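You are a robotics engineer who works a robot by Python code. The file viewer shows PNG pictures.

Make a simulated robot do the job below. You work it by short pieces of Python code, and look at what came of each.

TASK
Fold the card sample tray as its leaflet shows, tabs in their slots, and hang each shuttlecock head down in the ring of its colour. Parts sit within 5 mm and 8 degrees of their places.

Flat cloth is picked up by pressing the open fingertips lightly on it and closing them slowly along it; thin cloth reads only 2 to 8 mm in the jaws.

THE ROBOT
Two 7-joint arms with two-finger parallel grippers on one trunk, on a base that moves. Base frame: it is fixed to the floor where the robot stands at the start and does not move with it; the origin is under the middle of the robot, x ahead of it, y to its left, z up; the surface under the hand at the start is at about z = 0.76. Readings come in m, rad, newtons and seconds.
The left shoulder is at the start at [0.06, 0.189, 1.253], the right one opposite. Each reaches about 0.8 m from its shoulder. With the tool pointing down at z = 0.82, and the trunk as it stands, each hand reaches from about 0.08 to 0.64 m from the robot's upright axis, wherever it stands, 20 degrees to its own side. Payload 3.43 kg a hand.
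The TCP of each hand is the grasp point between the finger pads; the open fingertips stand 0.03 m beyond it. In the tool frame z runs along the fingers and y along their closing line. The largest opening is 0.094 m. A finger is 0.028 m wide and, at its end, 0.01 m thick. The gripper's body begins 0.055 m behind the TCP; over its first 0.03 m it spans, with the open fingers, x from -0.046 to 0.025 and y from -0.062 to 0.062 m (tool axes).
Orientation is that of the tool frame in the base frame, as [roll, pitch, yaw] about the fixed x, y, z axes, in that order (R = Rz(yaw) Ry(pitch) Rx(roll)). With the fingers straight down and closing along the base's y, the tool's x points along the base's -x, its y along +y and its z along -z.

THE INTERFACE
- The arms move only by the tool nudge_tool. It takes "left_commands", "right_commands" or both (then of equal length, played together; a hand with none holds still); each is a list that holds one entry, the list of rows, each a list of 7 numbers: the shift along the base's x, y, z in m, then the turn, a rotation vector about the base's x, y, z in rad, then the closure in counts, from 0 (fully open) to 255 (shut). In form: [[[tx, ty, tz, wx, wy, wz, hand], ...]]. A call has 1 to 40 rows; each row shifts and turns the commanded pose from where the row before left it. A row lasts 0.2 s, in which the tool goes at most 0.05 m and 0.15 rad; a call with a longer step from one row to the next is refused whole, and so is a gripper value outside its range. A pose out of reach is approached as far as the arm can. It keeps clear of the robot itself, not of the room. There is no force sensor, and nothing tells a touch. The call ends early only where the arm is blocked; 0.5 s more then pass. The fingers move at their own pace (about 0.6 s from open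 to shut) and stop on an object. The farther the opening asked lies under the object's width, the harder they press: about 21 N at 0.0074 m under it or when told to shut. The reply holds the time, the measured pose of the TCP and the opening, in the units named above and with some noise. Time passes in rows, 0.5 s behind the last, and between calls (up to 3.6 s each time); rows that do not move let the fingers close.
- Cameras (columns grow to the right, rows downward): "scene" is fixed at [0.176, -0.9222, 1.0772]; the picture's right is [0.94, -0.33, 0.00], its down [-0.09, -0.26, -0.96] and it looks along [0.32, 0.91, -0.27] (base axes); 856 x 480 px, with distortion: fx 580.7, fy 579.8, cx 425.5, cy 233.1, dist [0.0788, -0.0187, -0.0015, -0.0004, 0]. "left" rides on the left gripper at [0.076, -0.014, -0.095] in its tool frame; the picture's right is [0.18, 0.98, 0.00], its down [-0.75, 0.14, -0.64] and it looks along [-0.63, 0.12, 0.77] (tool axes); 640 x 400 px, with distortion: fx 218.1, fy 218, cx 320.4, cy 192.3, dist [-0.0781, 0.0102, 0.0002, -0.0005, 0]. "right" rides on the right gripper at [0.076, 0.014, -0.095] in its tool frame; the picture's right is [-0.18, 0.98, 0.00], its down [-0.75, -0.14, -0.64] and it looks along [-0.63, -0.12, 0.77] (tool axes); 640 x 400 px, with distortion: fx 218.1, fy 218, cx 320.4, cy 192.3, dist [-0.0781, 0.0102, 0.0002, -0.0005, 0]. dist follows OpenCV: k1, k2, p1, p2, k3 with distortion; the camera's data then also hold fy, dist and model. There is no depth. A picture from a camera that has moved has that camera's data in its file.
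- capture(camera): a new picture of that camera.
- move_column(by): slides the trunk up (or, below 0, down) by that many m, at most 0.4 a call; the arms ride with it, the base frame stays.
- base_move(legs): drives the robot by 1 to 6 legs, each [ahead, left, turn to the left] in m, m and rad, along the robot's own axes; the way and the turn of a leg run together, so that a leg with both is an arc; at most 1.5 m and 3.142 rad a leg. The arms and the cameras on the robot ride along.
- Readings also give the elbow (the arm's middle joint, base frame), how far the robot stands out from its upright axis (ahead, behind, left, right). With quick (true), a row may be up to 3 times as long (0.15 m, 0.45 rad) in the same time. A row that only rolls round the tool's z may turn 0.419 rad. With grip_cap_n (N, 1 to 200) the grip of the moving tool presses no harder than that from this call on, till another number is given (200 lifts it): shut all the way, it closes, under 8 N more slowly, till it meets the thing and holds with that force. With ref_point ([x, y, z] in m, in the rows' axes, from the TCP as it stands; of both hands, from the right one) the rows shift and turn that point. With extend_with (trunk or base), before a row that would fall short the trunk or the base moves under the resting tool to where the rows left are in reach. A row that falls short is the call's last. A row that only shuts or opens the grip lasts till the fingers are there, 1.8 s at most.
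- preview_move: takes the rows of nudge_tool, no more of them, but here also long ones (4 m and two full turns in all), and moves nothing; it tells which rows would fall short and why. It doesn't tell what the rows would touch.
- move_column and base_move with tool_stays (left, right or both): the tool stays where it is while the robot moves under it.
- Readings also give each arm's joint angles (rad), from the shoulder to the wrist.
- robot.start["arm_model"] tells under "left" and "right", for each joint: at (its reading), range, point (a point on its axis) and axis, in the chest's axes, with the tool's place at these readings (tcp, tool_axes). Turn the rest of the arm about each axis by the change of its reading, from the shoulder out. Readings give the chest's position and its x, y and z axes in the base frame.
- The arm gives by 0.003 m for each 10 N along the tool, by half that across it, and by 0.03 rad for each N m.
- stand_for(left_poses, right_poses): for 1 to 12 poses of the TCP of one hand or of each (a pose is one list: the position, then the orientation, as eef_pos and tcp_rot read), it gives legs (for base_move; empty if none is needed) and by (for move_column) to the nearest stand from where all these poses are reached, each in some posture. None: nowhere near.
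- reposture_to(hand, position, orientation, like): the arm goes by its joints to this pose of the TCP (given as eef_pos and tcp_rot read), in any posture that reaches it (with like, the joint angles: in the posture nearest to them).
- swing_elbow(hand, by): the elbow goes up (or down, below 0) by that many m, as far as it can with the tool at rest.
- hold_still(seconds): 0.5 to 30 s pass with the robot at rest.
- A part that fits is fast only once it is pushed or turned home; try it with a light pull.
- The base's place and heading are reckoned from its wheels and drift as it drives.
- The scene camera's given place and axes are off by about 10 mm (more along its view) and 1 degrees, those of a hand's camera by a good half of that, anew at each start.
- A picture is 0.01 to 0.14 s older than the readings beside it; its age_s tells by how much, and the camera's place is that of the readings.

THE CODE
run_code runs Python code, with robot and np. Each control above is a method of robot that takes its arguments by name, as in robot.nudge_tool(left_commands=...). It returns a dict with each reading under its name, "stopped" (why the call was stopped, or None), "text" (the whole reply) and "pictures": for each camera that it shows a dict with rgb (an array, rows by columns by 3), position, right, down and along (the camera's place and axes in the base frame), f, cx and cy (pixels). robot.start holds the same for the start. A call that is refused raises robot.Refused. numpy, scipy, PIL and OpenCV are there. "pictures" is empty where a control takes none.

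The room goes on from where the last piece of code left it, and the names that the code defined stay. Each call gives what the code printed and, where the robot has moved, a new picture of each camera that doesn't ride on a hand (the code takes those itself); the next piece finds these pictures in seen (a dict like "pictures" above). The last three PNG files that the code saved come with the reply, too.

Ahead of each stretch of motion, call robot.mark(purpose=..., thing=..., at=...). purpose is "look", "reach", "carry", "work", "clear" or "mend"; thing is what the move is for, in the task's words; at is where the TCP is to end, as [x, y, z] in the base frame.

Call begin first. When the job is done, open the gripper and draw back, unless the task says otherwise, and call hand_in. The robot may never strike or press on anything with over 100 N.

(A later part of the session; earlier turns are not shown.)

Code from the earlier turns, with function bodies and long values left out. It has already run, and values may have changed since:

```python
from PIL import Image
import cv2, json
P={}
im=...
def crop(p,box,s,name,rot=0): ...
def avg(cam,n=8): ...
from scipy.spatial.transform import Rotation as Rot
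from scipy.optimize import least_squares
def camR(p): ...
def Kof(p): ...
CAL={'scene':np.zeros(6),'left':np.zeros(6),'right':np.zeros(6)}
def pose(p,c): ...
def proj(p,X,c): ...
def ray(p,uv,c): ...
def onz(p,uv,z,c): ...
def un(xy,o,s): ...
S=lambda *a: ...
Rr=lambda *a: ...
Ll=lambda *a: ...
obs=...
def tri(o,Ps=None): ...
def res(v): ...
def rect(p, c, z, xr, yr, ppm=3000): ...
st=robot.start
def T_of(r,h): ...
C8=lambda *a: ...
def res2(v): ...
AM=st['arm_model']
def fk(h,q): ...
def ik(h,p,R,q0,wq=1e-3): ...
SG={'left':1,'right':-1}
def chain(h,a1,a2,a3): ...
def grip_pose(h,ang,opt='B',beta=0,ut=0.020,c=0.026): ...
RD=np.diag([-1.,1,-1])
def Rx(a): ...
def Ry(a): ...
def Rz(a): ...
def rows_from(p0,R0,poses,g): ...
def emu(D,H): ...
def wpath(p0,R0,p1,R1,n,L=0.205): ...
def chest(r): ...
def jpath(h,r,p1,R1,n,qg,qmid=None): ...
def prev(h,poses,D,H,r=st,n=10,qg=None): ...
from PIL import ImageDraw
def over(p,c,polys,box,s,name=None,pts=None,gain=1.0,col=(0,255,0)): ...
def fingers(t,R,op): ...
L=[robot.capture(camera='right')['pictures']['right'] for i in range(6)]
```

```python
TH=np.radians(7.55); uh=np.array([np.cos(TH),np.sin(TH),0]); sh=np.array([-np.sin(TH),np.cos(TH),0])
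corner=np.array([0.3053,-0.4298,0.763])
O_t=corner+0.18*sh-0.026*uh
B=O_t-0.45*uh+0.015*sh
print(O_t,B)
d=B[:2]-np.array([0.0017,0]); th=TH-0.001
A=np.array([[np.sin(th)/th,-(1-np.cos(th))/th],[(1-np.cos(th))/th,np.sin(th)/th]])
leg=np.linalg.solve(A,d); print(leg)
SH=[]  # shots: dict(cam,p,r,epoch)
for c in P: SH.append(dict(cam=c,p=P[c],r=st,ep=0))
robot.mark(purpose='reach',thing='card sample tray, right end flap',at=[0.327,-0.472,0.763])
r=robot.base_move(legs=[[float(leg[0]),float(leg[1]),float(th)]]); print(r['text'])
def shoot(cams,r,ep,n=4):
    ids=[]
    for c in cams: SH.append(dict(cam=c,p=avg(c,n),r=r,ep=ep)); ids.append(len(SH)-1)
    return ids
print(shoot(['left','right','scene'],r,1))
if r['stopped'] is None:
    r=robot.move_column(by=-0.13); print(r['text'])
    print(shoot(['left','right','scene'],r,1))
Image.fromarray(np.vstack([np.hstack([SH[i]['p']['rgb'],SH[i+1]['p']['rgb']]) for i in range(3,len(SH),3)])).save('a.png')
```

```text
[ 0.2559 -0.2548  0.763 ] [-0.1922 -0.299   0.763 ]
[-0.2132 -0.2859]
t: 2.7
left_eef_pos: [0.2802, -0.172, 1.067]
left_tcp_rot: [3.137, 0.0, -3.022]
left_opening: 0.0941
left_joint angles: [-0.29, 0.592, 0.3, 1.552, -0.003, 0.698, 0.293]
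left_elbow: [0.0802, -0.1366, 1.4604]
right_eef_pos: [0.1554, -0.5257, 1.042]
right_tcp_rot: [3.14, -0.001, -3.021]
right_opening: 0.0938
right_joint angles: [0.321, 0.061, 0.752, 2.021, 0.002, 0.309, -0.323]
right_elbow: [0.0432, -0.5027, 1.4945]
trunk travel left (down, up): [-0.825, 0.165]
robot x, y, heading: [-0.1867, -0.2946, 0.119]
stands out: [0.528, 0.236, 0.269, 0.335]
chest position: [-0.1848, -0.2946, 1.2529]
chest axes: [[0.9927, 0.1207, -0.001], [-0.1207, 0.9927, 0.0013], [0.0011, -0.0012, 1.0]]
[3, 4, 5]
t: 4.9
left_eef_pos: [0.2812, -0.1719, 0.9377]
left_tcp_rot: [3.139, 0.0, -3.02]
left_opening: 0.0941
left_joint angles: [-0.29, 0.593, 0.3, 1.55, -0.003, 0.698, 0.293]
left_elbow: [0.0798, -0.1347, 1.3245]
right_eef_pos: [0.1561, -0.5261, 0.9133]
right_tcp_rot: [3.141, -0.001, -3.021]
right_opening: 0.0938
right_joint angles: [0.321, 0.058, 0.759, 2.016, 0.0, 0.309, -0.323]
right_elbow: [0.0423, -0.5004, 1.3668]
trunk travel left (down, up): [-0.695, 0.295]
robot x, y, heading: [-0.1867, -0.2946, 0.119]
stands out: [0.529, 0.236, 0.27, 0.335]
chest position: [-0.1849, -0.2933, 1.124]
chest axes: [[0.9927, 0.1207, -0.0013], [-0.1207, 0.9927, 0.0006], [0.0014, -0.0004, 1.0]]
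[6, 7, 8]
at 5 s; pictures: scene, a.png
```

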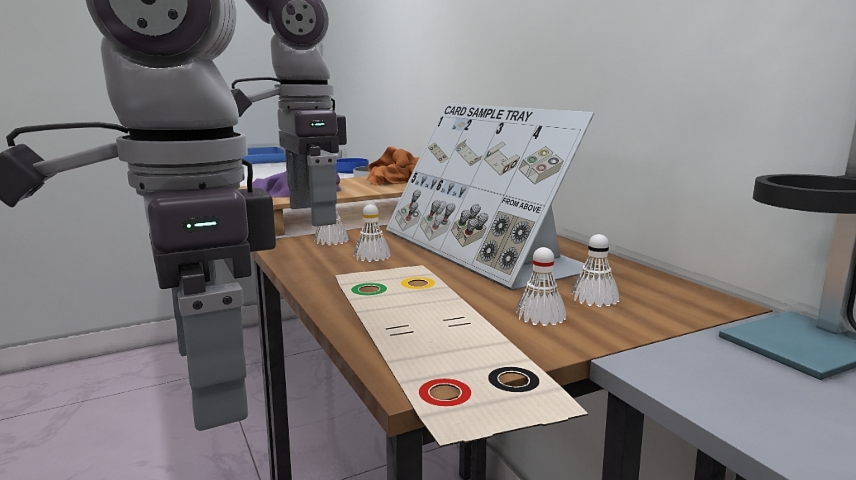

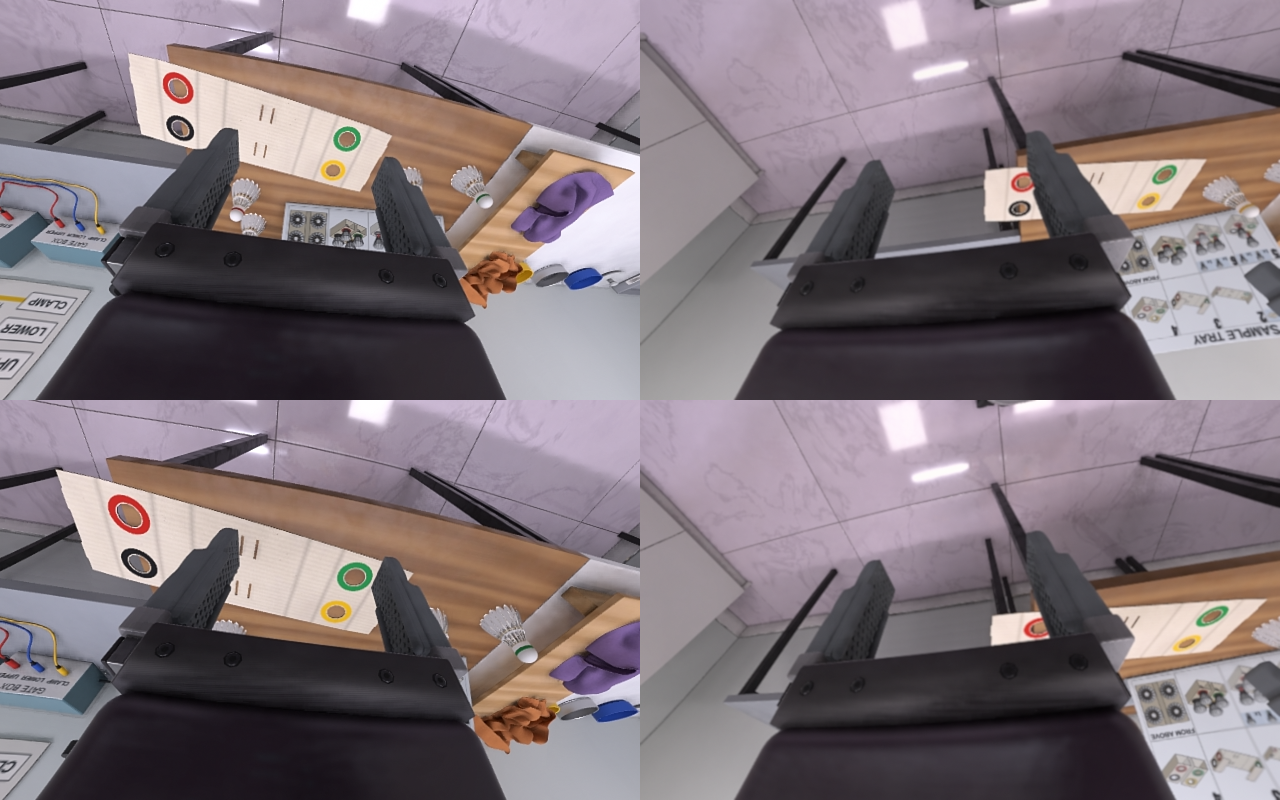

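```python
for s_ in SH:
    if s_['cam']!='scene':
        t,R=T_of(s_['r'],s_['cam']); print(s_['cam'],R.T@(s_['p']['position']-t),(R.T@camR(s_['p']))[:,2],(R.T@camR(s_['p']))[:,0])
    else: print('scene',s_['p']['position'],s_['p']['along'])
crop(SH[8]['p'],(0,0,360,440),4,'a.png')
a=over(SH[3]['p'],CAL['left'],[],(140,110,460,310),5,'b.png',gain=1.6)
a=over(SH[7]['p'],CAL['right'],[],(150,110,470,310),5,'c.png',gain=1.6)
```

```text
scene [ 0.176  -0.9222  1.0772] [ 0.3181  0.9081 -0.2724]
left [ 0.0774 -0.0128 -0.0937] [-0.6305  0.1184  0.7671] [0.1848 0.9828 0.0002]
right [ 0.0784  0.0147 -0.0944] [-0.6302 -0.1174  0.7675] [-0.1856  0.9826 -0.0021]
left [ 0.0753 -0.0144 -0.095 ] [-0.6304  0.1166  0.7675] [0.1838 0.983  0.0016]
right [ 0.0761  0.0132 -0.0955] [-0.6308 -0.1176  0.7669] [-0.1828  0.9831  0.0004]
scene [ 0.176  -0.9222  1.0772] [ 0.3181  0.9081 -0.2724]
left [ 0.0761 -0.0143 -0.0942] [-0.6303  0.1178  0.7673] [ 0.1834  0.983  -0.0003]
right [ 0.0762  0.0139 -0.0952] [-0.6316 -0.1174  0.7663] [-0.1821  0.9833  0.0005]
scene [ 0.176  -0.9222  1.0772] [ 0.3181  0.9081 -0.2724]
at 5 s; pictures: a.png, b.png, c.png
```

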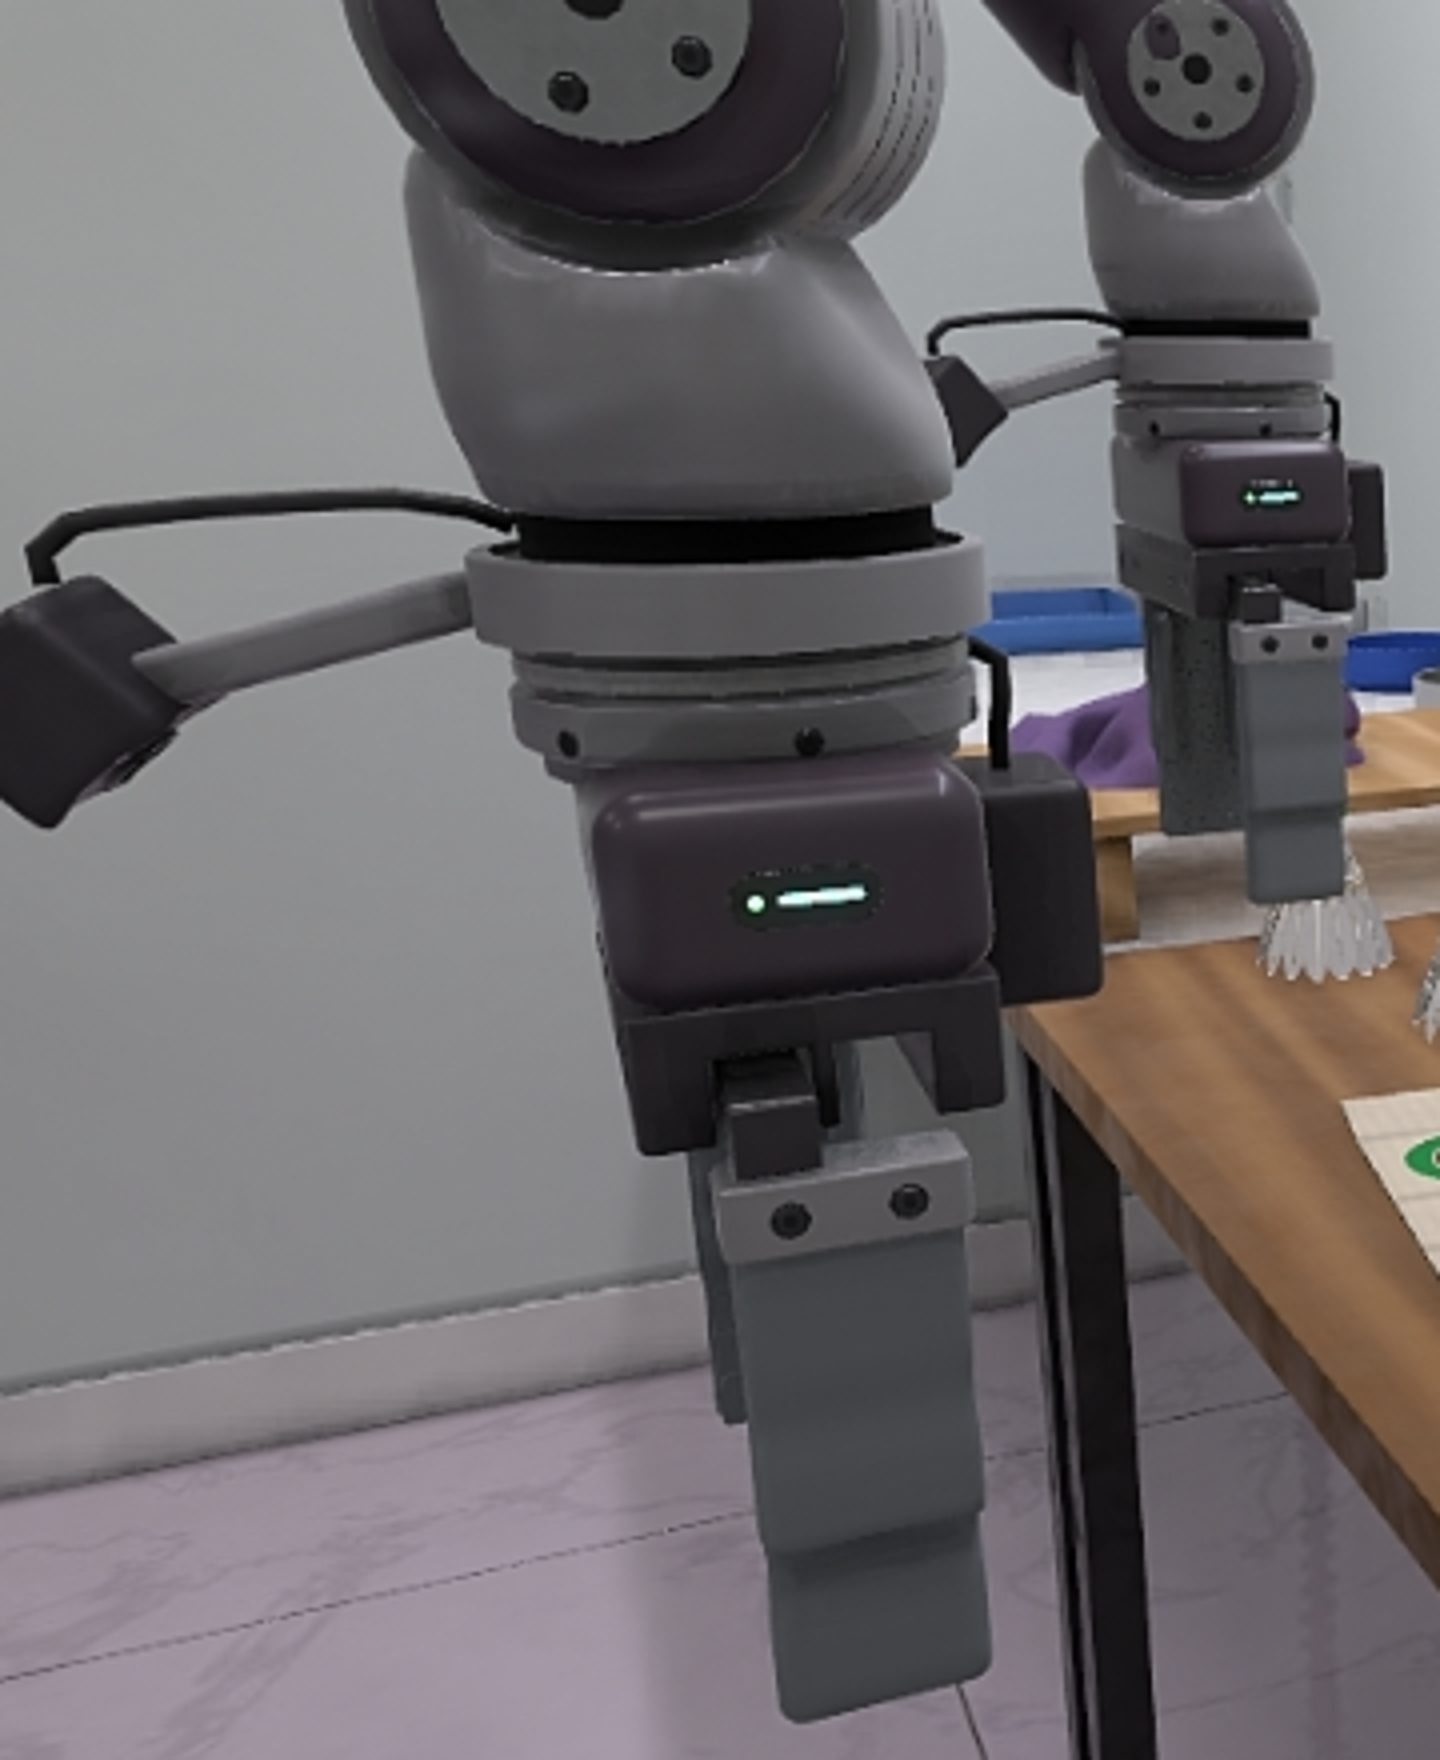

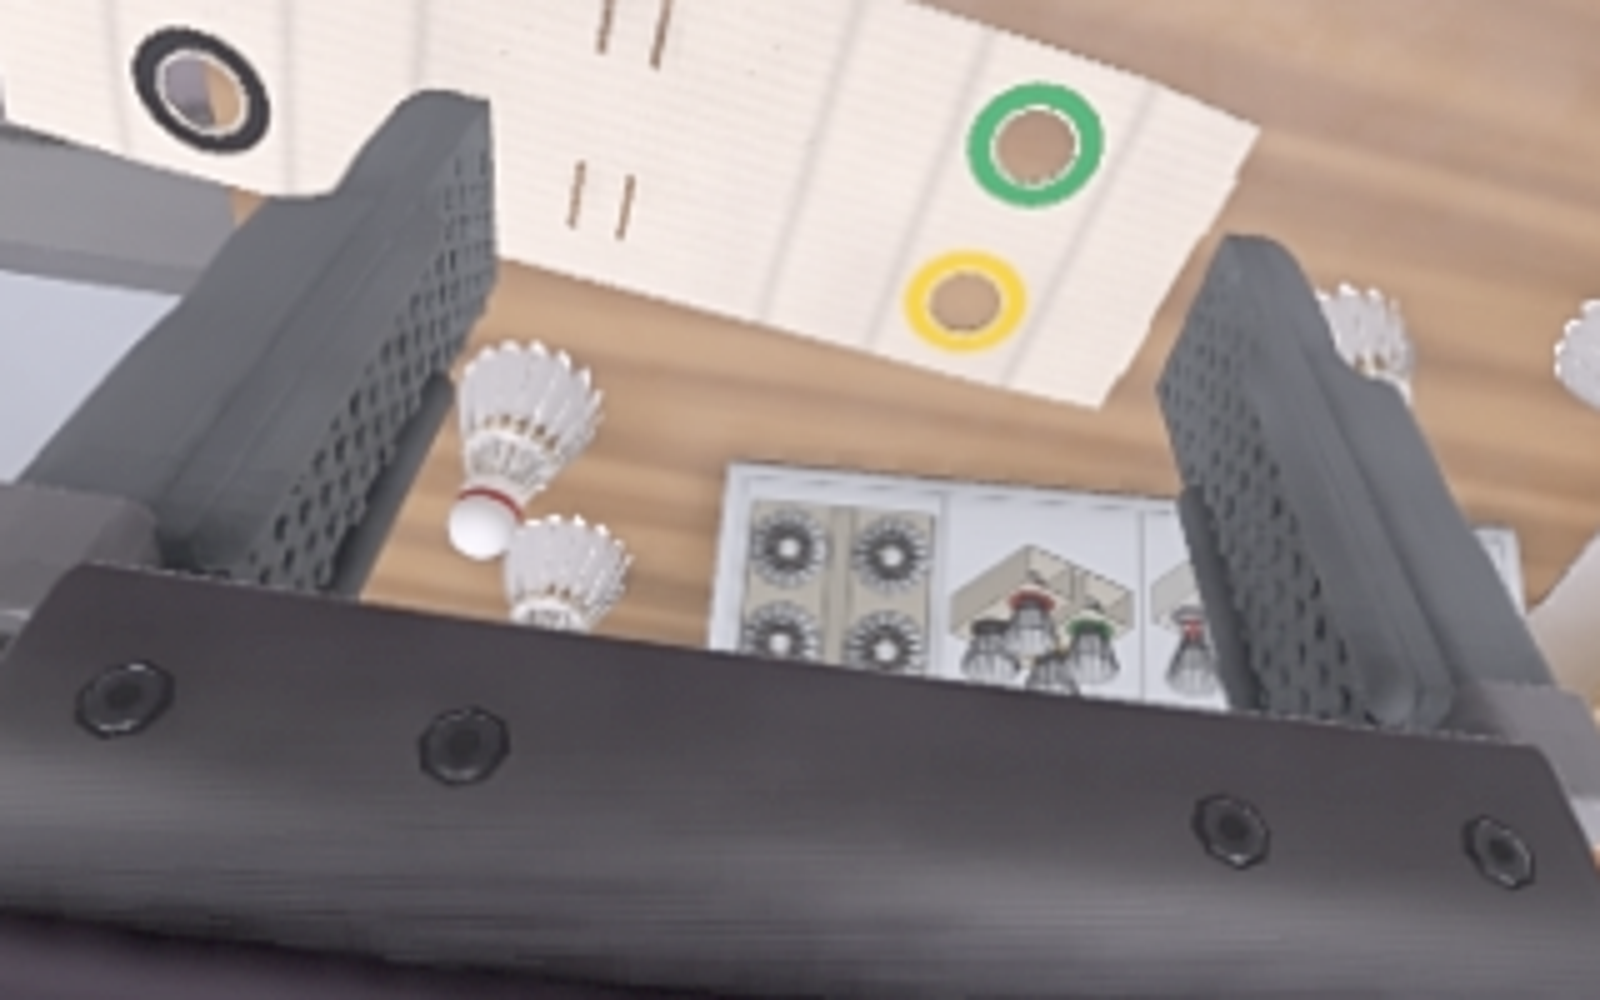

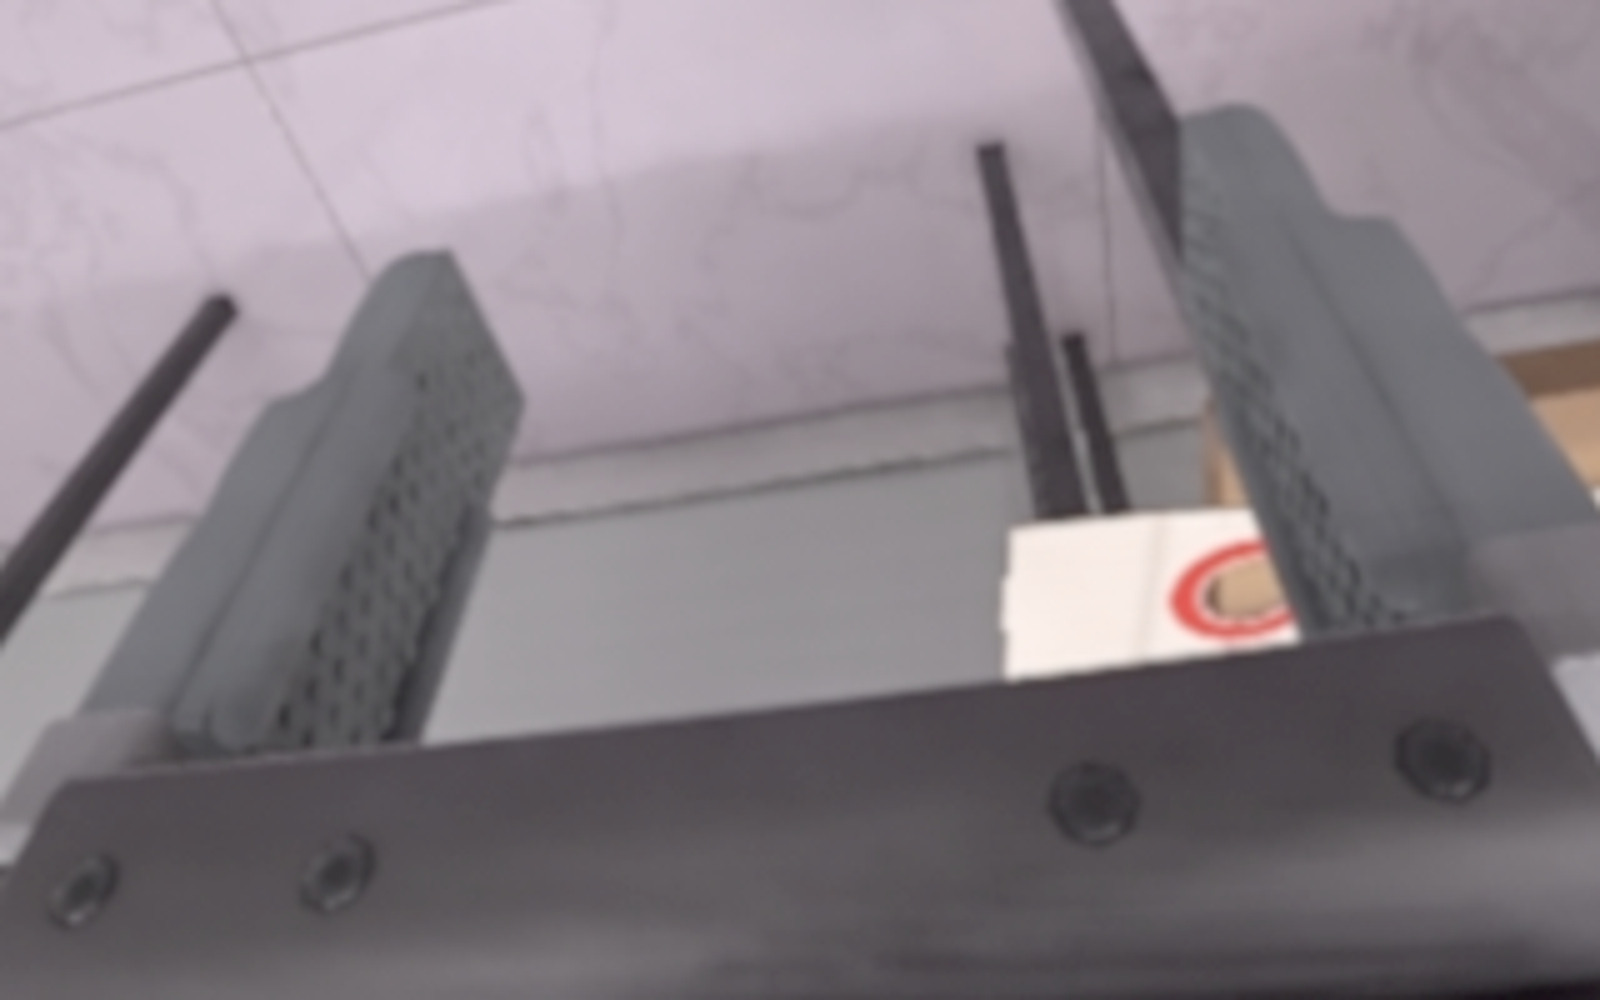

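```python
from scipy import ndimage as ndi
NOM={}
for h,sg in (('left',-1),('right',1)):
    al=np.array([-0.631,-sg*0.1174,0.7669]); al/=np.linalg.norm(al)
    ri=np.array([al[1],-al[0],0]); ri/=np.linalg.norm(ri); dn=np.cross(al,ri)
    NOM[h]=(np.array([0.076,sg*0.014,-0.095]),np.stack([ri,dn,al],1))
def toolcam(h,p): # picture dict in tool frame
    q=dict(p); t,R=NOM[h]; q['position']=t; q['right'],q['down'],q['along']=R.T; return q
def tool_of(h,p):
    t,R=NOM[h]; Rt=camR(p)@R.T; return p['position']-Rt@t,Rt
def moved(p,dt,dR,about=np.zeros(3)):
    q=dict(p); q['position']=dR@(p['position']-about)+about+dt
    for k in ['right','down','along']: q[k]=dR@p[k]
    return q
def patch(p,c,X,ex,ey,half,ppm=4000):
    a=np.arange(-half[0],half[0]+1e-9,1/ppm); b=np.arange(-half[1],half[1]+1e-9,1/ppm)
    Bm,Am=np.meshgrid(b,a); W=X+Am[...,None]*ex+Bm[...,None]*ey
    uv=proj(p,W.reshape(-1,3),c).astype(np.float32).reshape(Am.shape+(2,))
    return cv2.remap(p['rgb'],uv[...,0],uv[...,1],cv2.INTER_CUBIC).astype(float),Am,Bm
def find_ring(p,c,X,ex,ey,col,R0=0.0272,search=0.018):
    im,A,Bm=patch(p,c,X,ex,ey,(R0+search+0.006,)*2,2000)
    sc={'r':im[...,0]-im[...,1]*1.3,'g':im[...,1]-im[...,0],'y':im[...,1]*0.5+im[...,0]*0.5-im[...,2],'k':-im.mean(2)}[col]
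    n=int((R0+0.005)*2000); yy,xx=np.mgrid[-n:n+1,-n:n+1]/2000; rr=np.hypot(xx,yy)
    k=((rr<R0)&(rr>R0-0.005)).astype(float); k/=k.sum(); k2=((rr>R0)&(rr<R0+0.005)).astype(float); k-=k2/k2.sum()
    m=cv2.filter2D(sc,-1,k); m[(abs(A)>search)|(abs(Bm)>search)]=-1e9
    i=np.unravel_index(m.argmax(),m.shape); X=X+A[i]*ex+Bm[i]*ey
    ch={'r':1,'g':0,'y':2,'k':1}[col]
    th=np.linspace(0,2*np.pi,60,endpoint=False); rs=np.arange(R0-0.0045,R0+0.0045,0.0002)
    for it in range(2):
        D=np.cos(th)[:,None]*ex+np.sin(th)[:,None]*ey
        W=X+rs[None,:,None]*D[:,None,:]; uv=proj(p,W.reshape(-1,3),c).astype(np.float32).reshape(60,-1,2)
        v=cv2.remap(p['rgb'][...,ch].astype(np.float32),uv[...,0],uv[...,1],cv2.INTER_CUBIC)
        lo=v[:,:5].mean(1); hi=v[:,-5:].mean(1); con=hi-lo; ok=con>0.6*np.percentile(con,70)
        f=np.clip((v-lo[:,None])/np.maximum(con,1)[:,None],0,1); re=rs[-1]-f.mean(1)*(rs[-1]-rs[0])
        s=least_squares(lambda x:(x[0]*np.cos(th)+x[1]*np.sin(th)+x[2]-re)[ok]/0.0003,[0,0,R0],loss='cauchy')
        X=X+s.x[0]*ex+s.x[1]*ey
    return proj(p,X,c)[0],X,s.x[2],ok.mean(),np.median(abs(s.fun))*0.3
def find_slot(p,c,X,ex,ey):
    for it in range(2):
        im,A,Bm=patch(p,c,X,ex,ey,(0.022,0.008)); g=im.mean(2); w=np.clip(np.percentile(g,70)-g-12,0,None)
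        w=np.minimum(w,np.percentile(w,93)+1e-6)
        X=X+(w*A).sum()/w.sum()*ex+(w*Bm).sum()/w.sum()*ey
    return proj(p,X,c)[0],X
EX,EY,EZ=np.eye(3)
W0={k:tri(obs[k])[0] for k in ['g','y','r','k']}
for k in ['sLn','sRn','sLf','sRf']: W0[k]=(tri(obs[k+'0'])[0]+tri(obs[k+'1'])[0])/2
vis={0:list(W0),1:['y','sLf','sRf'],2:list(W0),3:list(W0),4:['g','y','k','sLn','sLf','sRf'],6:['r','k','g','y','sLn','sLf'],7:['g','y']}
FO={}
for i,ks in vis.items():
    s_=SH[i]; off=np.zeros(3); offs=[]
    for k in ks:
        if len(k)==1:
            uv,X,rad,ok,e=find_ring(s_['p'],CAL[s_['cam']],W0[k],EX,EY,k); offs.append(X-W0[k]); off=np.mean(offs,0); print(i,k,uv.round(1),(X-W0[k]).round(4),round(rad,4),round(ok,2),round(e,2))
        else:
            uv,X=find_slot(s_['p'],CAL[s_['cam']],W0[k]+off,EX,EY); print(i,k,uv.round(1),(X-W0[k]).round(4))
        FO[i,k]=uv
crop(SH[5]['p'],(0,0,360,240),4,'a.png')
```

```text
0 g [368.7 288.4] [ 0.0006 -0.0003  0.    ] 0.0271 1.0 0.15
0 y [417.4 282.5] [0.0004 0.0001 0.    ] 0.0271 0.73 0.18
0 r [444.5 391.4] [ 0.0004 -0.      0.    ] 0.0271 1.0 0.09
0 k [513.2 378.5] [0.0007 0.0004 0.    ] 0.0271 1.0 0.11
0 sLn [396.6 326.7] [-0.0007 -0.0003  0.    ]
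0 sRn [401.5 333.1] [-0.0001 -0.0002  0.    ]
0 sLf [453.4 318.4] [-0.0002 -0.0005  0.    ]
0 sRf [459.2 324.3] [-0.0004 -0.0003  0.    ]
1 y [226.1  38.1] [ 0.0009 -0.0001  0.    ] 0.0271 1.0 0.05
1 sLf [129.4  22.1] [ 0.0002 -0.0001  0.    ]
1 sRf [116.3  20.1] [ 0.0002 -0.      0.    ]
2 g [435.   94.2] [ 0.0011 -0.0001  0.    ] 0.0268 1.0 0.08
2 y [430.  137.1] [ 0.0011 -0.0002  0.    ] 0.0268 1.0 0.06
2 r [251.3 128.6] [ 0.0006 -0.0004  0.    ] 0.0265 1.0 0.06
2 k [266.2 164.7] [ 0.0009 -0.0001  0.    ] 0.0264 1.0 0.07
2 sLn [345.5 110.2] [ 0.0007 -0.0002  0.    ]
2 sRn [333.7 112.2] [ 0.0007 -0.      0.    ]
2 sLf [350.6 150.2] [ 0.0005 -0.0001  0.    ]
2 sRf [340.1 152.3] [0.001 0.    0.   ]
3 g [346.6 139. ] [0.0072 0.0044 0.    ] 0.0271 1.0 0.11
3 y [332.6 170.2] [0.0074 0.0039 0.    ] 0.027 1.0 0.09
3 r [177.7  88.1] [0.005  0.0038 0.    ] 0.0271 1.0 0.12
3 k [179.9 128.1] [0.0057 0.0033 0.    ] 0.027 1.0 0.11
3 sLn [271.8 115.9] [0.0057 0.0043 0.    ]
3 sRn [261.  112.5] [0.0056 0.0045 0.    ]
3 sLf [264.7 151. ] [0.0053 0.0039 0.    ]
3 sRf [254.9 148.4] [0.0054 0.004  0.    ]
4 g [524.1 174.5] [0.0057 0.0054 0.    ] 0.0268 1.0 0.12
4 y [507.9 200.7] [0.0054 0.0053 0.    ] 0.027 0.85 0.15
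4 k [379.2 208.4] [0.0059 0.0053 0.    ] 0.0265 1.0 0.12
4 sLn [460.3 177.8] [0.0046 0.0054 0.    ]
code17:43: RuntimeWarning: invalid value encountered in scalar divide
  X=X+(w*A).sum()/w.sum()*ex+(w*Bm).sum()/w.sum()*ey
4 sLf [nan nan] [nan nan nan]
4 sRf [nan nan] [nan nan nan]
6 r [128.8 115.2] [0.005  0.0046 0.    ] 0.0271 1.0 0.09
6 k [139.  163.5] [0.0057 0.0041 0.    ] 0.027 1.0 0.11
6 g [354.3 177. ] [0.0068 0.0046 0.    ] 0.0271 0.98 0.12
6 y [335.6 211.8] [0.007  0.0042 0.    ] 0.027 1.0 0.09
6 sLn [255.7 149.5] [0.0054 0.0047 0.    ]
6 sLf [248.8 190.9] [0.0059 0.0043 0.    ]
7 g [571.5 216.2] [0.0069 0.0062 0.    ] 0.0269 0.98 0.11
7 y [546.3 243.1] [0.0069 0.0064 0.    ] 0.0269 0.72 0.11
at 5 s; pictures: a.png
```

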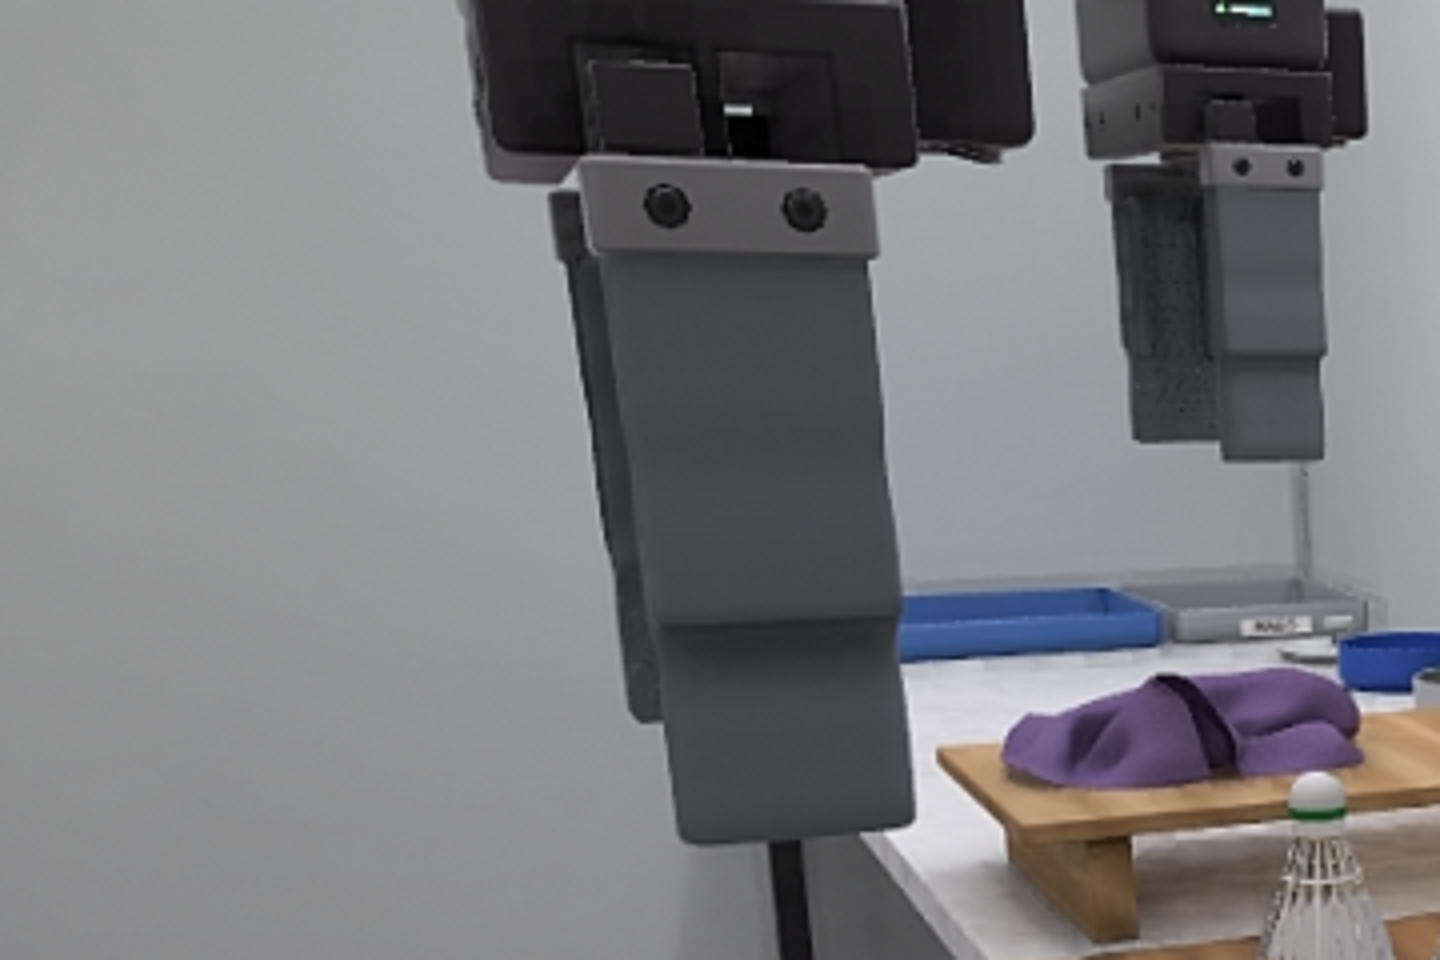

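```python
FO={k:v for k,v in FO.items() if np.all(np.isfinite(v))}
Lb=lambda *a:un(a,(140,110),5); Rb=lambda *a:un(a,(150,110),5); S4=lambda *a:un(a,(0,0),4)
HF={'left':dict(tm0=Lb(488,99),tm1=Lb(497,272),tp0=Lb(1226,235),tp1=Lb(1157,388),s0=Lb(124,698),s1=Lb(463,745),s2=Lb(1230,831),s3=Lb(1499,852),b0=Lb(75,562),b1=Lb(1545,747)),
    'right':dict(tm0=Rb(449,250),tm1=Rb(525,398),tp0=Rb(1178,117),s0=Rb(84,890),s1=Rb(338,874),s2=Rb(1094,802),s3=Rb(1443,760),b0=Rb(60,781),b1=Rb(1513,614))}
# features of hands in scene pictures: (hand shot index, name, uv)
SF=[(2,'fa',C8(445,519)),(2,'fb',C8(565,519)),(1,'fa',C8(882,424)),(1,'fb',C8(955,423)),(2,'led',C8(412,169)),(1,'led',C8(866,208)),
    (7,'fa',S4(790,1220)),(7,'fb',S4(909,1200)),(6,'fa',S4(1269,644)),(6,'fb',S4(1320,641)),(7,'led',S4(755,903)),(6,'led',S4(1250,497)),
    (4,'fa',S4(667,205)),(4,'fb',S4(804,209)),(3,'fa',S4(1242,166)),(3,'fb',S4(1295,167)),(3,'led',S4(1222,7)),
    (4,'ta',S4(680,846)),(4,'tb',S4(917,827)),(3,'ta',S4(1222,462)),(3,'tb',S4(1324,460)),(7,'ta',S4(785,1727)),(7,'tb',S4(993,1676)),(6,'ta',S4(1249,903)),(6,'tb',S4(1344,895)),
    (2,'ta',C8(395,1165)),(2,'tb',C8(620,1162)),(1,'ta',C8(837,831)),(1,'tb',C8(975,829))]
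class Par:
    def __init__(s): s.n=0; s.ix={}; s.x0=[]; s.sg=[]
    def add(s,k,x0,sg):
        x0=np.atleast_1d(np.array(x0,float)); s.ix[k]=slice(s.n,s.n+len(x0)); s.n+=len(x0); s.x0+=list(x0); s.sg+=list(np.broadcast_to(sg,x0.shape))
    def get(s,v): return {k:v[i] for k,i in s.ix.items()}
def cardpts(d):
    ry,rx,sy=d
    return dict(g=(-rx,ry),y=(rx,ry),r=(-rx,-ry),k=(rx,-ry),sLn=(-rx,sy),sLf=(rx,sy),sRn=(-rx,-sy),sRf=(rx,-sy))
CARDEP={i:0 for i in range(9)}
EXTRA=[]
def bundle(verbose=True):
    pr=Par()
    pr.add('scene',np.zeros(6),[.01,.01,.014,.014,.014,.014]); pr.add('left',np.zeros(6),[.004]*3+[.008]*3); pr.add('right',np.zeros(6),[.004]*3+[.008]*3)
    pr.add('ep0',[0,0,0],[.01,.01,.01]); pr.add('z',0.763,0.01)
    for e,x in CARD0.items(): pr.add(('card',e),x,[.05,.05,.05])
    pr.add('dim',[0.1612,0.0397,0.0104],0.003)
    pr.add('tip',[0.0135,0.047,0.03],[0.001,0.0007,0.0005]); pr.add('scr',[0.025,-0.066,0.04,0.02],[0.002,0.01,0.01,0.01]); pr.add('bod',[0.025,0.05,-0.055],[0.0007,0.01,0.0007])
    pr.add('f',[0.008,-0.062,-0.049],[0.003,0.002,0.005]); pr.add('led',[0.003,-0.05,-0.092],0.01); pr.add('to',[0.0135,-0.056,0.0298],[0.001,0.001,0.0005])
    hs=[i for i in range(len(SH)) if SH[i]['cam']!='scene' and (any(k[0]==i for k in FO) or any(f[0]==i for f in SF))]
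    for i in hs: pr.add(('n',i),np.zeros(6),([.001]*3+[.002]*3) if i<3 else ([.0005]*3+[.0012]*3))
    x0=np.array(pr.x0); sg=np.array(pr.sg)
    def pic(V,i):
        p=SH[i]['p']
        if SH[i]['cam']=='scene': return p
        n=V['n',i]; p=moved(p,n[:3],Rot.from_rotvec(n[3:]).as_matrix(),p['position']+0.12*p['along'])
        if SH[i]['ep']==0: p=moved(p,np.r_[V['ep0'][:2],0],Rz(np.degrees(V['ep0'][2])))
        return p
    def f(v,show=False):
        V=pr.get(v); r=[(v-x0)/sg]; cp=cardpts(V['dim']); PP={i:pic(V,i) for i in set([k[0] for k in FO]+hs)}
        for (i,k),uv in FO.items():
            cd=V['card',CARDEP[i]]; X=np.r_[cd[:2],V['z']]+Rz(np.degrees(cd[2]))@np.r_[cp[k],0]
            e=proj(PP[i],X,V[SH[i]['cam']])[0]-uv; r.append(e/(0.15 if len(k)==1 else 0.3))
            if show: print(i,k,e.round(2),end='; ')
        w,y,z=V['tip']; sx,sz,sa,sb=V['scr']; bx,by,bz=V['bod']
        TP=dict(tm0=(w,-y,z),tm1=(-w,-y,z),tp0=(w,y,z),tp1=(-w,y,z),s0=(sx,-sa,sz),s1=(sx,-sb,sz),s2=(sx,sb,sz),s3=(sx,sa,sz),b0=(bx,-by,bz),b1=(bx,by,bz))
        for h in HF:
            pt=toolcam(h,P[h])
            for k,uv in HF[h].items():
                e=proj(pt,np.array(TP[k]),V[h])[0]-uv; r.append(e/(0.3 if k[0]=='s' else 0.7))
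                if show: print(h,k,e.round(2),end='; ')
        TQ=dict(fa=V['f'],fb=V['f']*[-1,1,1],led=V['led'],ta=V['to'],tb=V['to']*[-1,1,1])
        for i,k,uv in SF:
            t,R=tool_of(SH[i]['cam'],PP[i]); e=proj(SH[0]['p'],t+R@TQ[k],V['scene'])[0]-uv; r.append(e/(0.8 if k[0]=='t' else 0.35))
            if show: print(i,k,e.round(2),end='; ')
        return np.concatenate(r)
    s=least_squares(f,x0,x_scale=sg,loss='soft_l1'); V=pr.get(s.x); sd=pr.get(np.sqrt(np.diag(np.linalg.inv(s.jac.T@s.jac))))
    if verbose:
        f(s.x,True); print('\ncost',s.cost)
    for k in V: print(k,V[k],sd[k])
    for c in CAL: CAL[c]=V[c].copy()
    return V
CARD0={0:[0.416,-0.248,0]}
V=bundle()
```

```text
0 g [-0.    0.01]; 0 y [-0.02 -0.02]; 0 r [0.05 0.05]; 0 k [-0.03  0.05]; 0 sLn [ 0.27 -0.09]; 0 sRn [ 0.02 -0.13]; 0 sLf [-0.23 -0.06]; 0 sRf [-0.12 -0.08]; 1 y [-0.01  0.06]; 1 sLf [-0.03 -0.09]; 1 sRf [-0.01 -0.15]; 2 g [-0.05  0.05]; 2 y [0.   0.02]; 2 r [0.01 0.05]; 2 k [0.09 0.06]; 2 sLn [-0.07 -0.31]; 2 sRn [-0.02 -0.15]; 2 sLf [ 0.03 -0.11]; 2 sRf [ 0.   -0.35]; 3 g [ 0.03 -0.02]; 3 y [0.07 0.04]; 3 r [-0.11 -0.06]; 3 k [0.05 0.06]; 3 sLn [ 0.   -0.19]; 3 sRn [-0.04 -0.06]; 3 sLf [0.   0.23]; 3 sRf [0.04 0.12]; 4 g [-0.02  0.02]; 4 y [-0.04  0.03]; 4 k [ 0.1  -0.04]; 4 sLn [0.04 0.1 ]; 6 r [-0.08 -0.04]; 6 k [0.07 0.03]; 6 g [-0.03  0.03]; 6 y [0.01 0.05]; 6 sLn [ 0.02 -0.1 ]; 6 sLf [ 0.13 -0.13]; 7 g [0.04 0.03]; 7 y [-0.07 -0.04]; left tm0 [0.69 0.55]; left tm1 [0.27 1.11]; left tp0 [ 0.07 -0.27]; left tp1 [ 0.57 -0.67]; left s0 [-0.03  0.02]; left s1 [-0.04  0.01]; left s2 [ 0.08 -0.22]; left s3 [-0.08  0.12]; left b0 [ 0.1  -0.08]; left b1 [-0.36  0.01]; right tm0 [ 0.33 -0.18]; right tm1 [0.17 0.12]; right tp0 [ 1.38 -0.17]; right s0 [0.03 0.11]; right s1 [-0.01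 -0.08]; right s2 [-0.08  0.14]; right s3 [ 0.02 -0.13]; right b0 [-0.54  0.06]; right b1 [ 0.   -0.14]; 2 fa [-0.13  0.  ]; 2 fb [-0.07  0.16]; 1 fa [ 0.13 -0.15]; 1 fb [-0.01  0.1 ]; 2 led [ 0.16 -0.11]; 1 led [-0.24 -0.14]; 7 fa [ 0.03 -0.02]; 7 fb [-0.    0.12]; 6 fa [-0.03  0.04]; 6 fb [-0.17  0.01]; 7 led [0.01 0.02]; 6 led [0.15 0.02]; 4 fa [-0.07 -0.08]; 4 fb [-0.06  0.02]; 3 fa [-0.14 -0.21]; 3 fb [0.06 0.  ]; 3 led [-0.2   0.15]; 4 ta [0.47 0.17]; 4 tb [ 0.21 -0.32]; 3 ta [ 1.19 -0.02]; 3 tb [ 0.35 -0.14]; 7 ta [-0.41 -0.41]; 7 tb [ 0.17 -1.39]; 6 ta [0.87 0.62]; 6 tb [ 0.39 -0.04]; 2 ta [0.59 0.58]; 2 tb [-0.03 -0.08]; 1 ta [0.65 0.4 ]; 1 tb [0.15 0.38]; 
cost 28.989694145094198
scene [-0.0091 -0.0062  0.0113  0.0119  0.0089  0.0045] [0.0009 0.0009 0.0016 0.0009 0.0013 0.0015]
left [ 0.006  -0.     -0.0007 -0.0029  0.005  -0.0119] [0.0002 0.0005 0.0008 0.002  0.0018 0.0012]
right [ 0.0053 -0.0027  0.0003 -0.0073 -0.0085  0.0108] [0.0003 0.0004 0.0008 0.0018 0.0014 0.0011]
ep0 [ 0.0053  0.0063 -0.0015] [0.001  0.0015 0.0022]
z [0.7616] [0.001]
('card', 0) [ 0.4155 -0.2406 -0.0059] [0.0009 0.0006 0.0014]
dim [0.1617 0.04   0.0103] [0.0004 0.0001 0.0001]
tip [0.0131 0.0477 0.0299] [0.0003 0.0004 0.0005]
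scr [ 0.0239 -0.0636  0.0394  0.0216] [0.0008 0.0006 0.0007 0.0004]
bod [ 0.024   0.0464 -0.0554] [0.0008 0.0008 0.0006]
f [ 0.0075 -0.0636 -0.0485] [0.0001 0.0011 0.0006]
led [ 0.0065 -0.0498 -0.0889] [0.0002 0.0014 0.0007]
to [ 0.0144 -0.056   0.0301] [0.0002 0.0009 0.0005]
('n', 1) [-0.0003 -0.0004  0.0001 -0.0008  0.0005 -0.0019] [0.0009 0.0009 0.0006 0.0016 0.0015 0.0023]
('n', 2) [ 0.0004  0.0005  0.0001 -0.0005 -0.0005  0.0012] [0.0009 0.0009 0.0004 0.0016 0.0013 0.002 ]
('n', 3) [-0.      0.0001  0.0002  0.0002  0.0002  0.0006] [0.0004 0.0004 0.0004 0.001  0.0009 0.0011]
('n', 4) [ 0.0004  0.0002 -0.0005  0.0004  0.     -0.0004] [0.0004 0.0005 0.0005 0.001  0.001  0.001 ]
('n', 6) [-0.0003  0.      0.0009 -0.0001  0.0001 -0.0003] [0.0004 0.0004 0.0005 0.001  0.001  0.001 ]
('n', 7) [-0.     -0.0005 -0.0005 -0.0005  0.0003 -0.0005] [0.0004 0.0007 0.0006 0.001  0.0011 0.001 ]
at 5 s; pictures: none, as the robot has not moved
```

```python
def corr(i,V=None):
    V=V or globals()['V']; p=SH[i]['p']
    if ('n',i) in V: n=V['n',i]; p=moved(p,n[:3],Rot.from_rotvec(n[3:]).as_matrix(),p['position']+0.12*p['along'])
    if SH[i]['ep']==0 and SH[i]['cam']!='scene': p=moved(p,np.r_[V['ep0'][:2],0],Rz(np.degrees(V['ep0'][2])))
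    return p
cd=V['card',0]; Cc=np.r_[cd[:2],V['z']]; Rc=Rz(np.degrees(cd[2]))
import matplotlib; matplotlib.use('Agg'); import matplotlib.pyplot as plt
fig,ax=plt.subplots(3,1,figsize=(16,10))
for i in [0,1,2,3,6]:
    im,A,Bm=patch(corr(i),CAL[SH[i]['cam']],Cc,Rc[:,0],Rc[:,1],(0.09,0.26),5000); g=im.mean(2); a=A[:,0]; b=Bm[0]
    sel=(abs(a)<0.008) if i!=1 else ((a>0.069)&(a<0.074))
    pr_=g[sel].mean(0); ax[0].plot(b,pr_,label=str(i)); out=[]
    for c0 in [-0.1955,-0.128,-0.0776,0.0776,0.128,0.1955]:
        m=abs(b-c0)<0.006; w=np.clip(np.percentile(pr_[m],70)-pr_[m],0,None); out.append((w*b[m]).sum()/max(w.sum(),1e-9))
    def edge(pf,x,c0,hw=0.005):
        m=abs(x-c0)<hw; d=abs(np.gradient(pf))[m]; d=np.clip(d-0.3*d.max(),0,None); return (d*x[m]).sum()/max(d.sum(),1e-9)
    bl=im[...,2]
    pt=bl[abs(abs(a)-0.04)<0.008].mean(0) if i!=1 else bl[abs(a-0.04)<0.008].mean(0); p0=bl[sel].mean(0)
    print(i,np.array(out),'end',np.array([edge(p0,b,-0.245),edge(p0,b,0.245)]),'tab',np.array([edge(pt,b,-0.246),edge(pt,b,0.246)]),'sides',np.array([edge(bl[:,abs(b-0.1)<0.01].mean(1),a,s_*0.08) for s_ in (-1,1)]))
    ax[1].plot(b[abs(b)<0.02],pt[abs(b)<0.02],label=str(i))
ax[0].legend(); plt.savefig('a.png')
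im,A,Bm=patch(corr(1),CAL['left'],Cc+Rc@[0.04,0.22,0],Rc[:,0],Rc[:,1],(0.045,0.035),10000)
im2,A,Bm=patch(corr(0),CAL['scene'],Cc+Rc@[-0.04,-0.22,0],Rc[:,0],Rc[:,1],(0.045,0.035),10000)
im3,A,Bm=patch(corr(6),CAL['left'],Cc+Rc@[-0.04,0,0],Rc[:,0],Rc[:,1],(0.045,0.025),10000)
Image.fromarray(np.hstack([im,im2,im3]).clip(0,255).astype(np.uint8)).save('b.png')
print(onz(corr(0),[S(412,995),(249,242),(772,310.5)],0.76,CAL['scene']))
print(onz(corr(2),[(486,0),(350,48),Rr(190,221)],0.76,CAL['right']))
```

```text
Traceback (most recent call last):
  File "code19", line 8, in <module>
    import matplotlib; matplotlib.use('Agg'); import matplotlib.pyplot as plt
    ^^^^^^^^^^^^^^^^^
ModuleNotFoundError: No module named 'matplotlib'
at 5 s; pictures: none, as the robot has not moved
```

```python
for i in [0,1,2,3,6]:
    im,A,Bm=patch(corr(i),CAL[SH[i]['cam']],Cc,Rc[:,0],Rc[:,1],(0.09,0.26),5000); g=im.mean(2); a=A[:,0]; b=Bm[0]
    sel=(abs(a)<0.008) if i!=1 else ((a>0.069)&(a<0.074))
    pr_=g[sel].mean(0); out=[]
    for c0 in [-0.1955,-0.128,-0.0776,0.0776,0.128,0.1955]:
        m=abs(b-c0)<0.006; w=np.clip(np.percentile(pr_[m],70)-pr_[m],0,None); out.append((w*b[m]).sum()/max(w.sum(),1e-9))
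    def edge(pf,x,c0,hw=0.005):
        m=abs(x-c0)<hw; d=abs(np.gradient(pf))[m]; d=np.clip(d-0.3*d.max(),0,None); return (d*x[m]).sum()/max(d.sum(),1e-9)
    bl=im[...,2]
    pt=bl[abs(abs(a)-0.04)<0.008].mean(0) if i!=1 else bl[abs(a-0.04)<0.008].mean(0); p0=bl[sel].mean(0)
    print(i,np.array(out),'end',np.array([edge(p0,b,-0.245),edge(p0,b,0.245)]),'tab',np.array([edge(pt,b,-0.246),edge(pt,b,0.246)]),'sides',np.array([edge(bl[:,abs(b-0.1)<0.01].mean(1),a,s_*0.08) for s_ in (-1,1)]))
im,A,Bm=patch(corr(1),CAL['left'],Cc+Rc@[0.04,0.22,0],Rc[:,0],Rc[:,1],(0.045,0.035),8000)
im2,A,Bm=patch(corr(0),CAL['scene'],Cc+Rc@[-0.04,-0.22,0],Rc[:,0],Rc[:,1],(0.045,0.035),8000)
im3,A,Bm=patch(corr(6),CAL['left'],Cc+Rc@[-0.04,0,0],Rc[:,0],Rc[:,1],(0.045,0.025),8000)
Image.fromarray(np.hstack([im,im2,im3]).clip(0,255).astype(np.uint8)).save('b.png')
print(onz(corr(0),[S(412,995),(249,242),(772,310.5)],0.76,CAL['scene']))
print(onz(corr(2),[(486,0),(350,48),Rr(190,221)],0.76,CAL['right']))
```

```text
0 [-0.1961 -0.1282 -0.0778  0.0773  0.1274  0.1952] end [-0.2446  0.2442] tab [-0.2465  0.2454] sides [-0.0799  0.0799]
1 [-0.1966 -0.1271 -0.078   0.0775  0.1279  0.1947] end [0.    0.244] tab [0.     0.2459] sides [0.     0.0797]
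2 [-0.1957 -0.1278 -0.0775  0.0778  0.1277  0.1955] end [-0.2442  0.2444] tab [-0.2461  0.2463] sides [-0.08    0.0795]
3 [-0.1955 -0.1276 -0.0773  0.0777  0.1275  0.1954] end [-0.2438  0.2439] tab [-0.2458  0.2458] sides [-0.0797  0.0795]
6 [-0.1955 -0.1276 -0.0753  0.0777  0.1276  0.1955] end [-0.244   0.2432] tab [-0.2459  0.245 ] sides [-0.0796  0.0795]
[[ 0.3078 -0.4216  0.76  ]
 [ 0.2209  0.2638  0.76  ]
 [ 0.8832 -0.3485  0.76  ]]
[[ 0.2566 -0.0177  0.76  ]
 [ 0.2848 -0.2108  0.76  ]
 [ 0.3082 -0.4179  0.76  ]]
at 5 s; pictures: b.png
```

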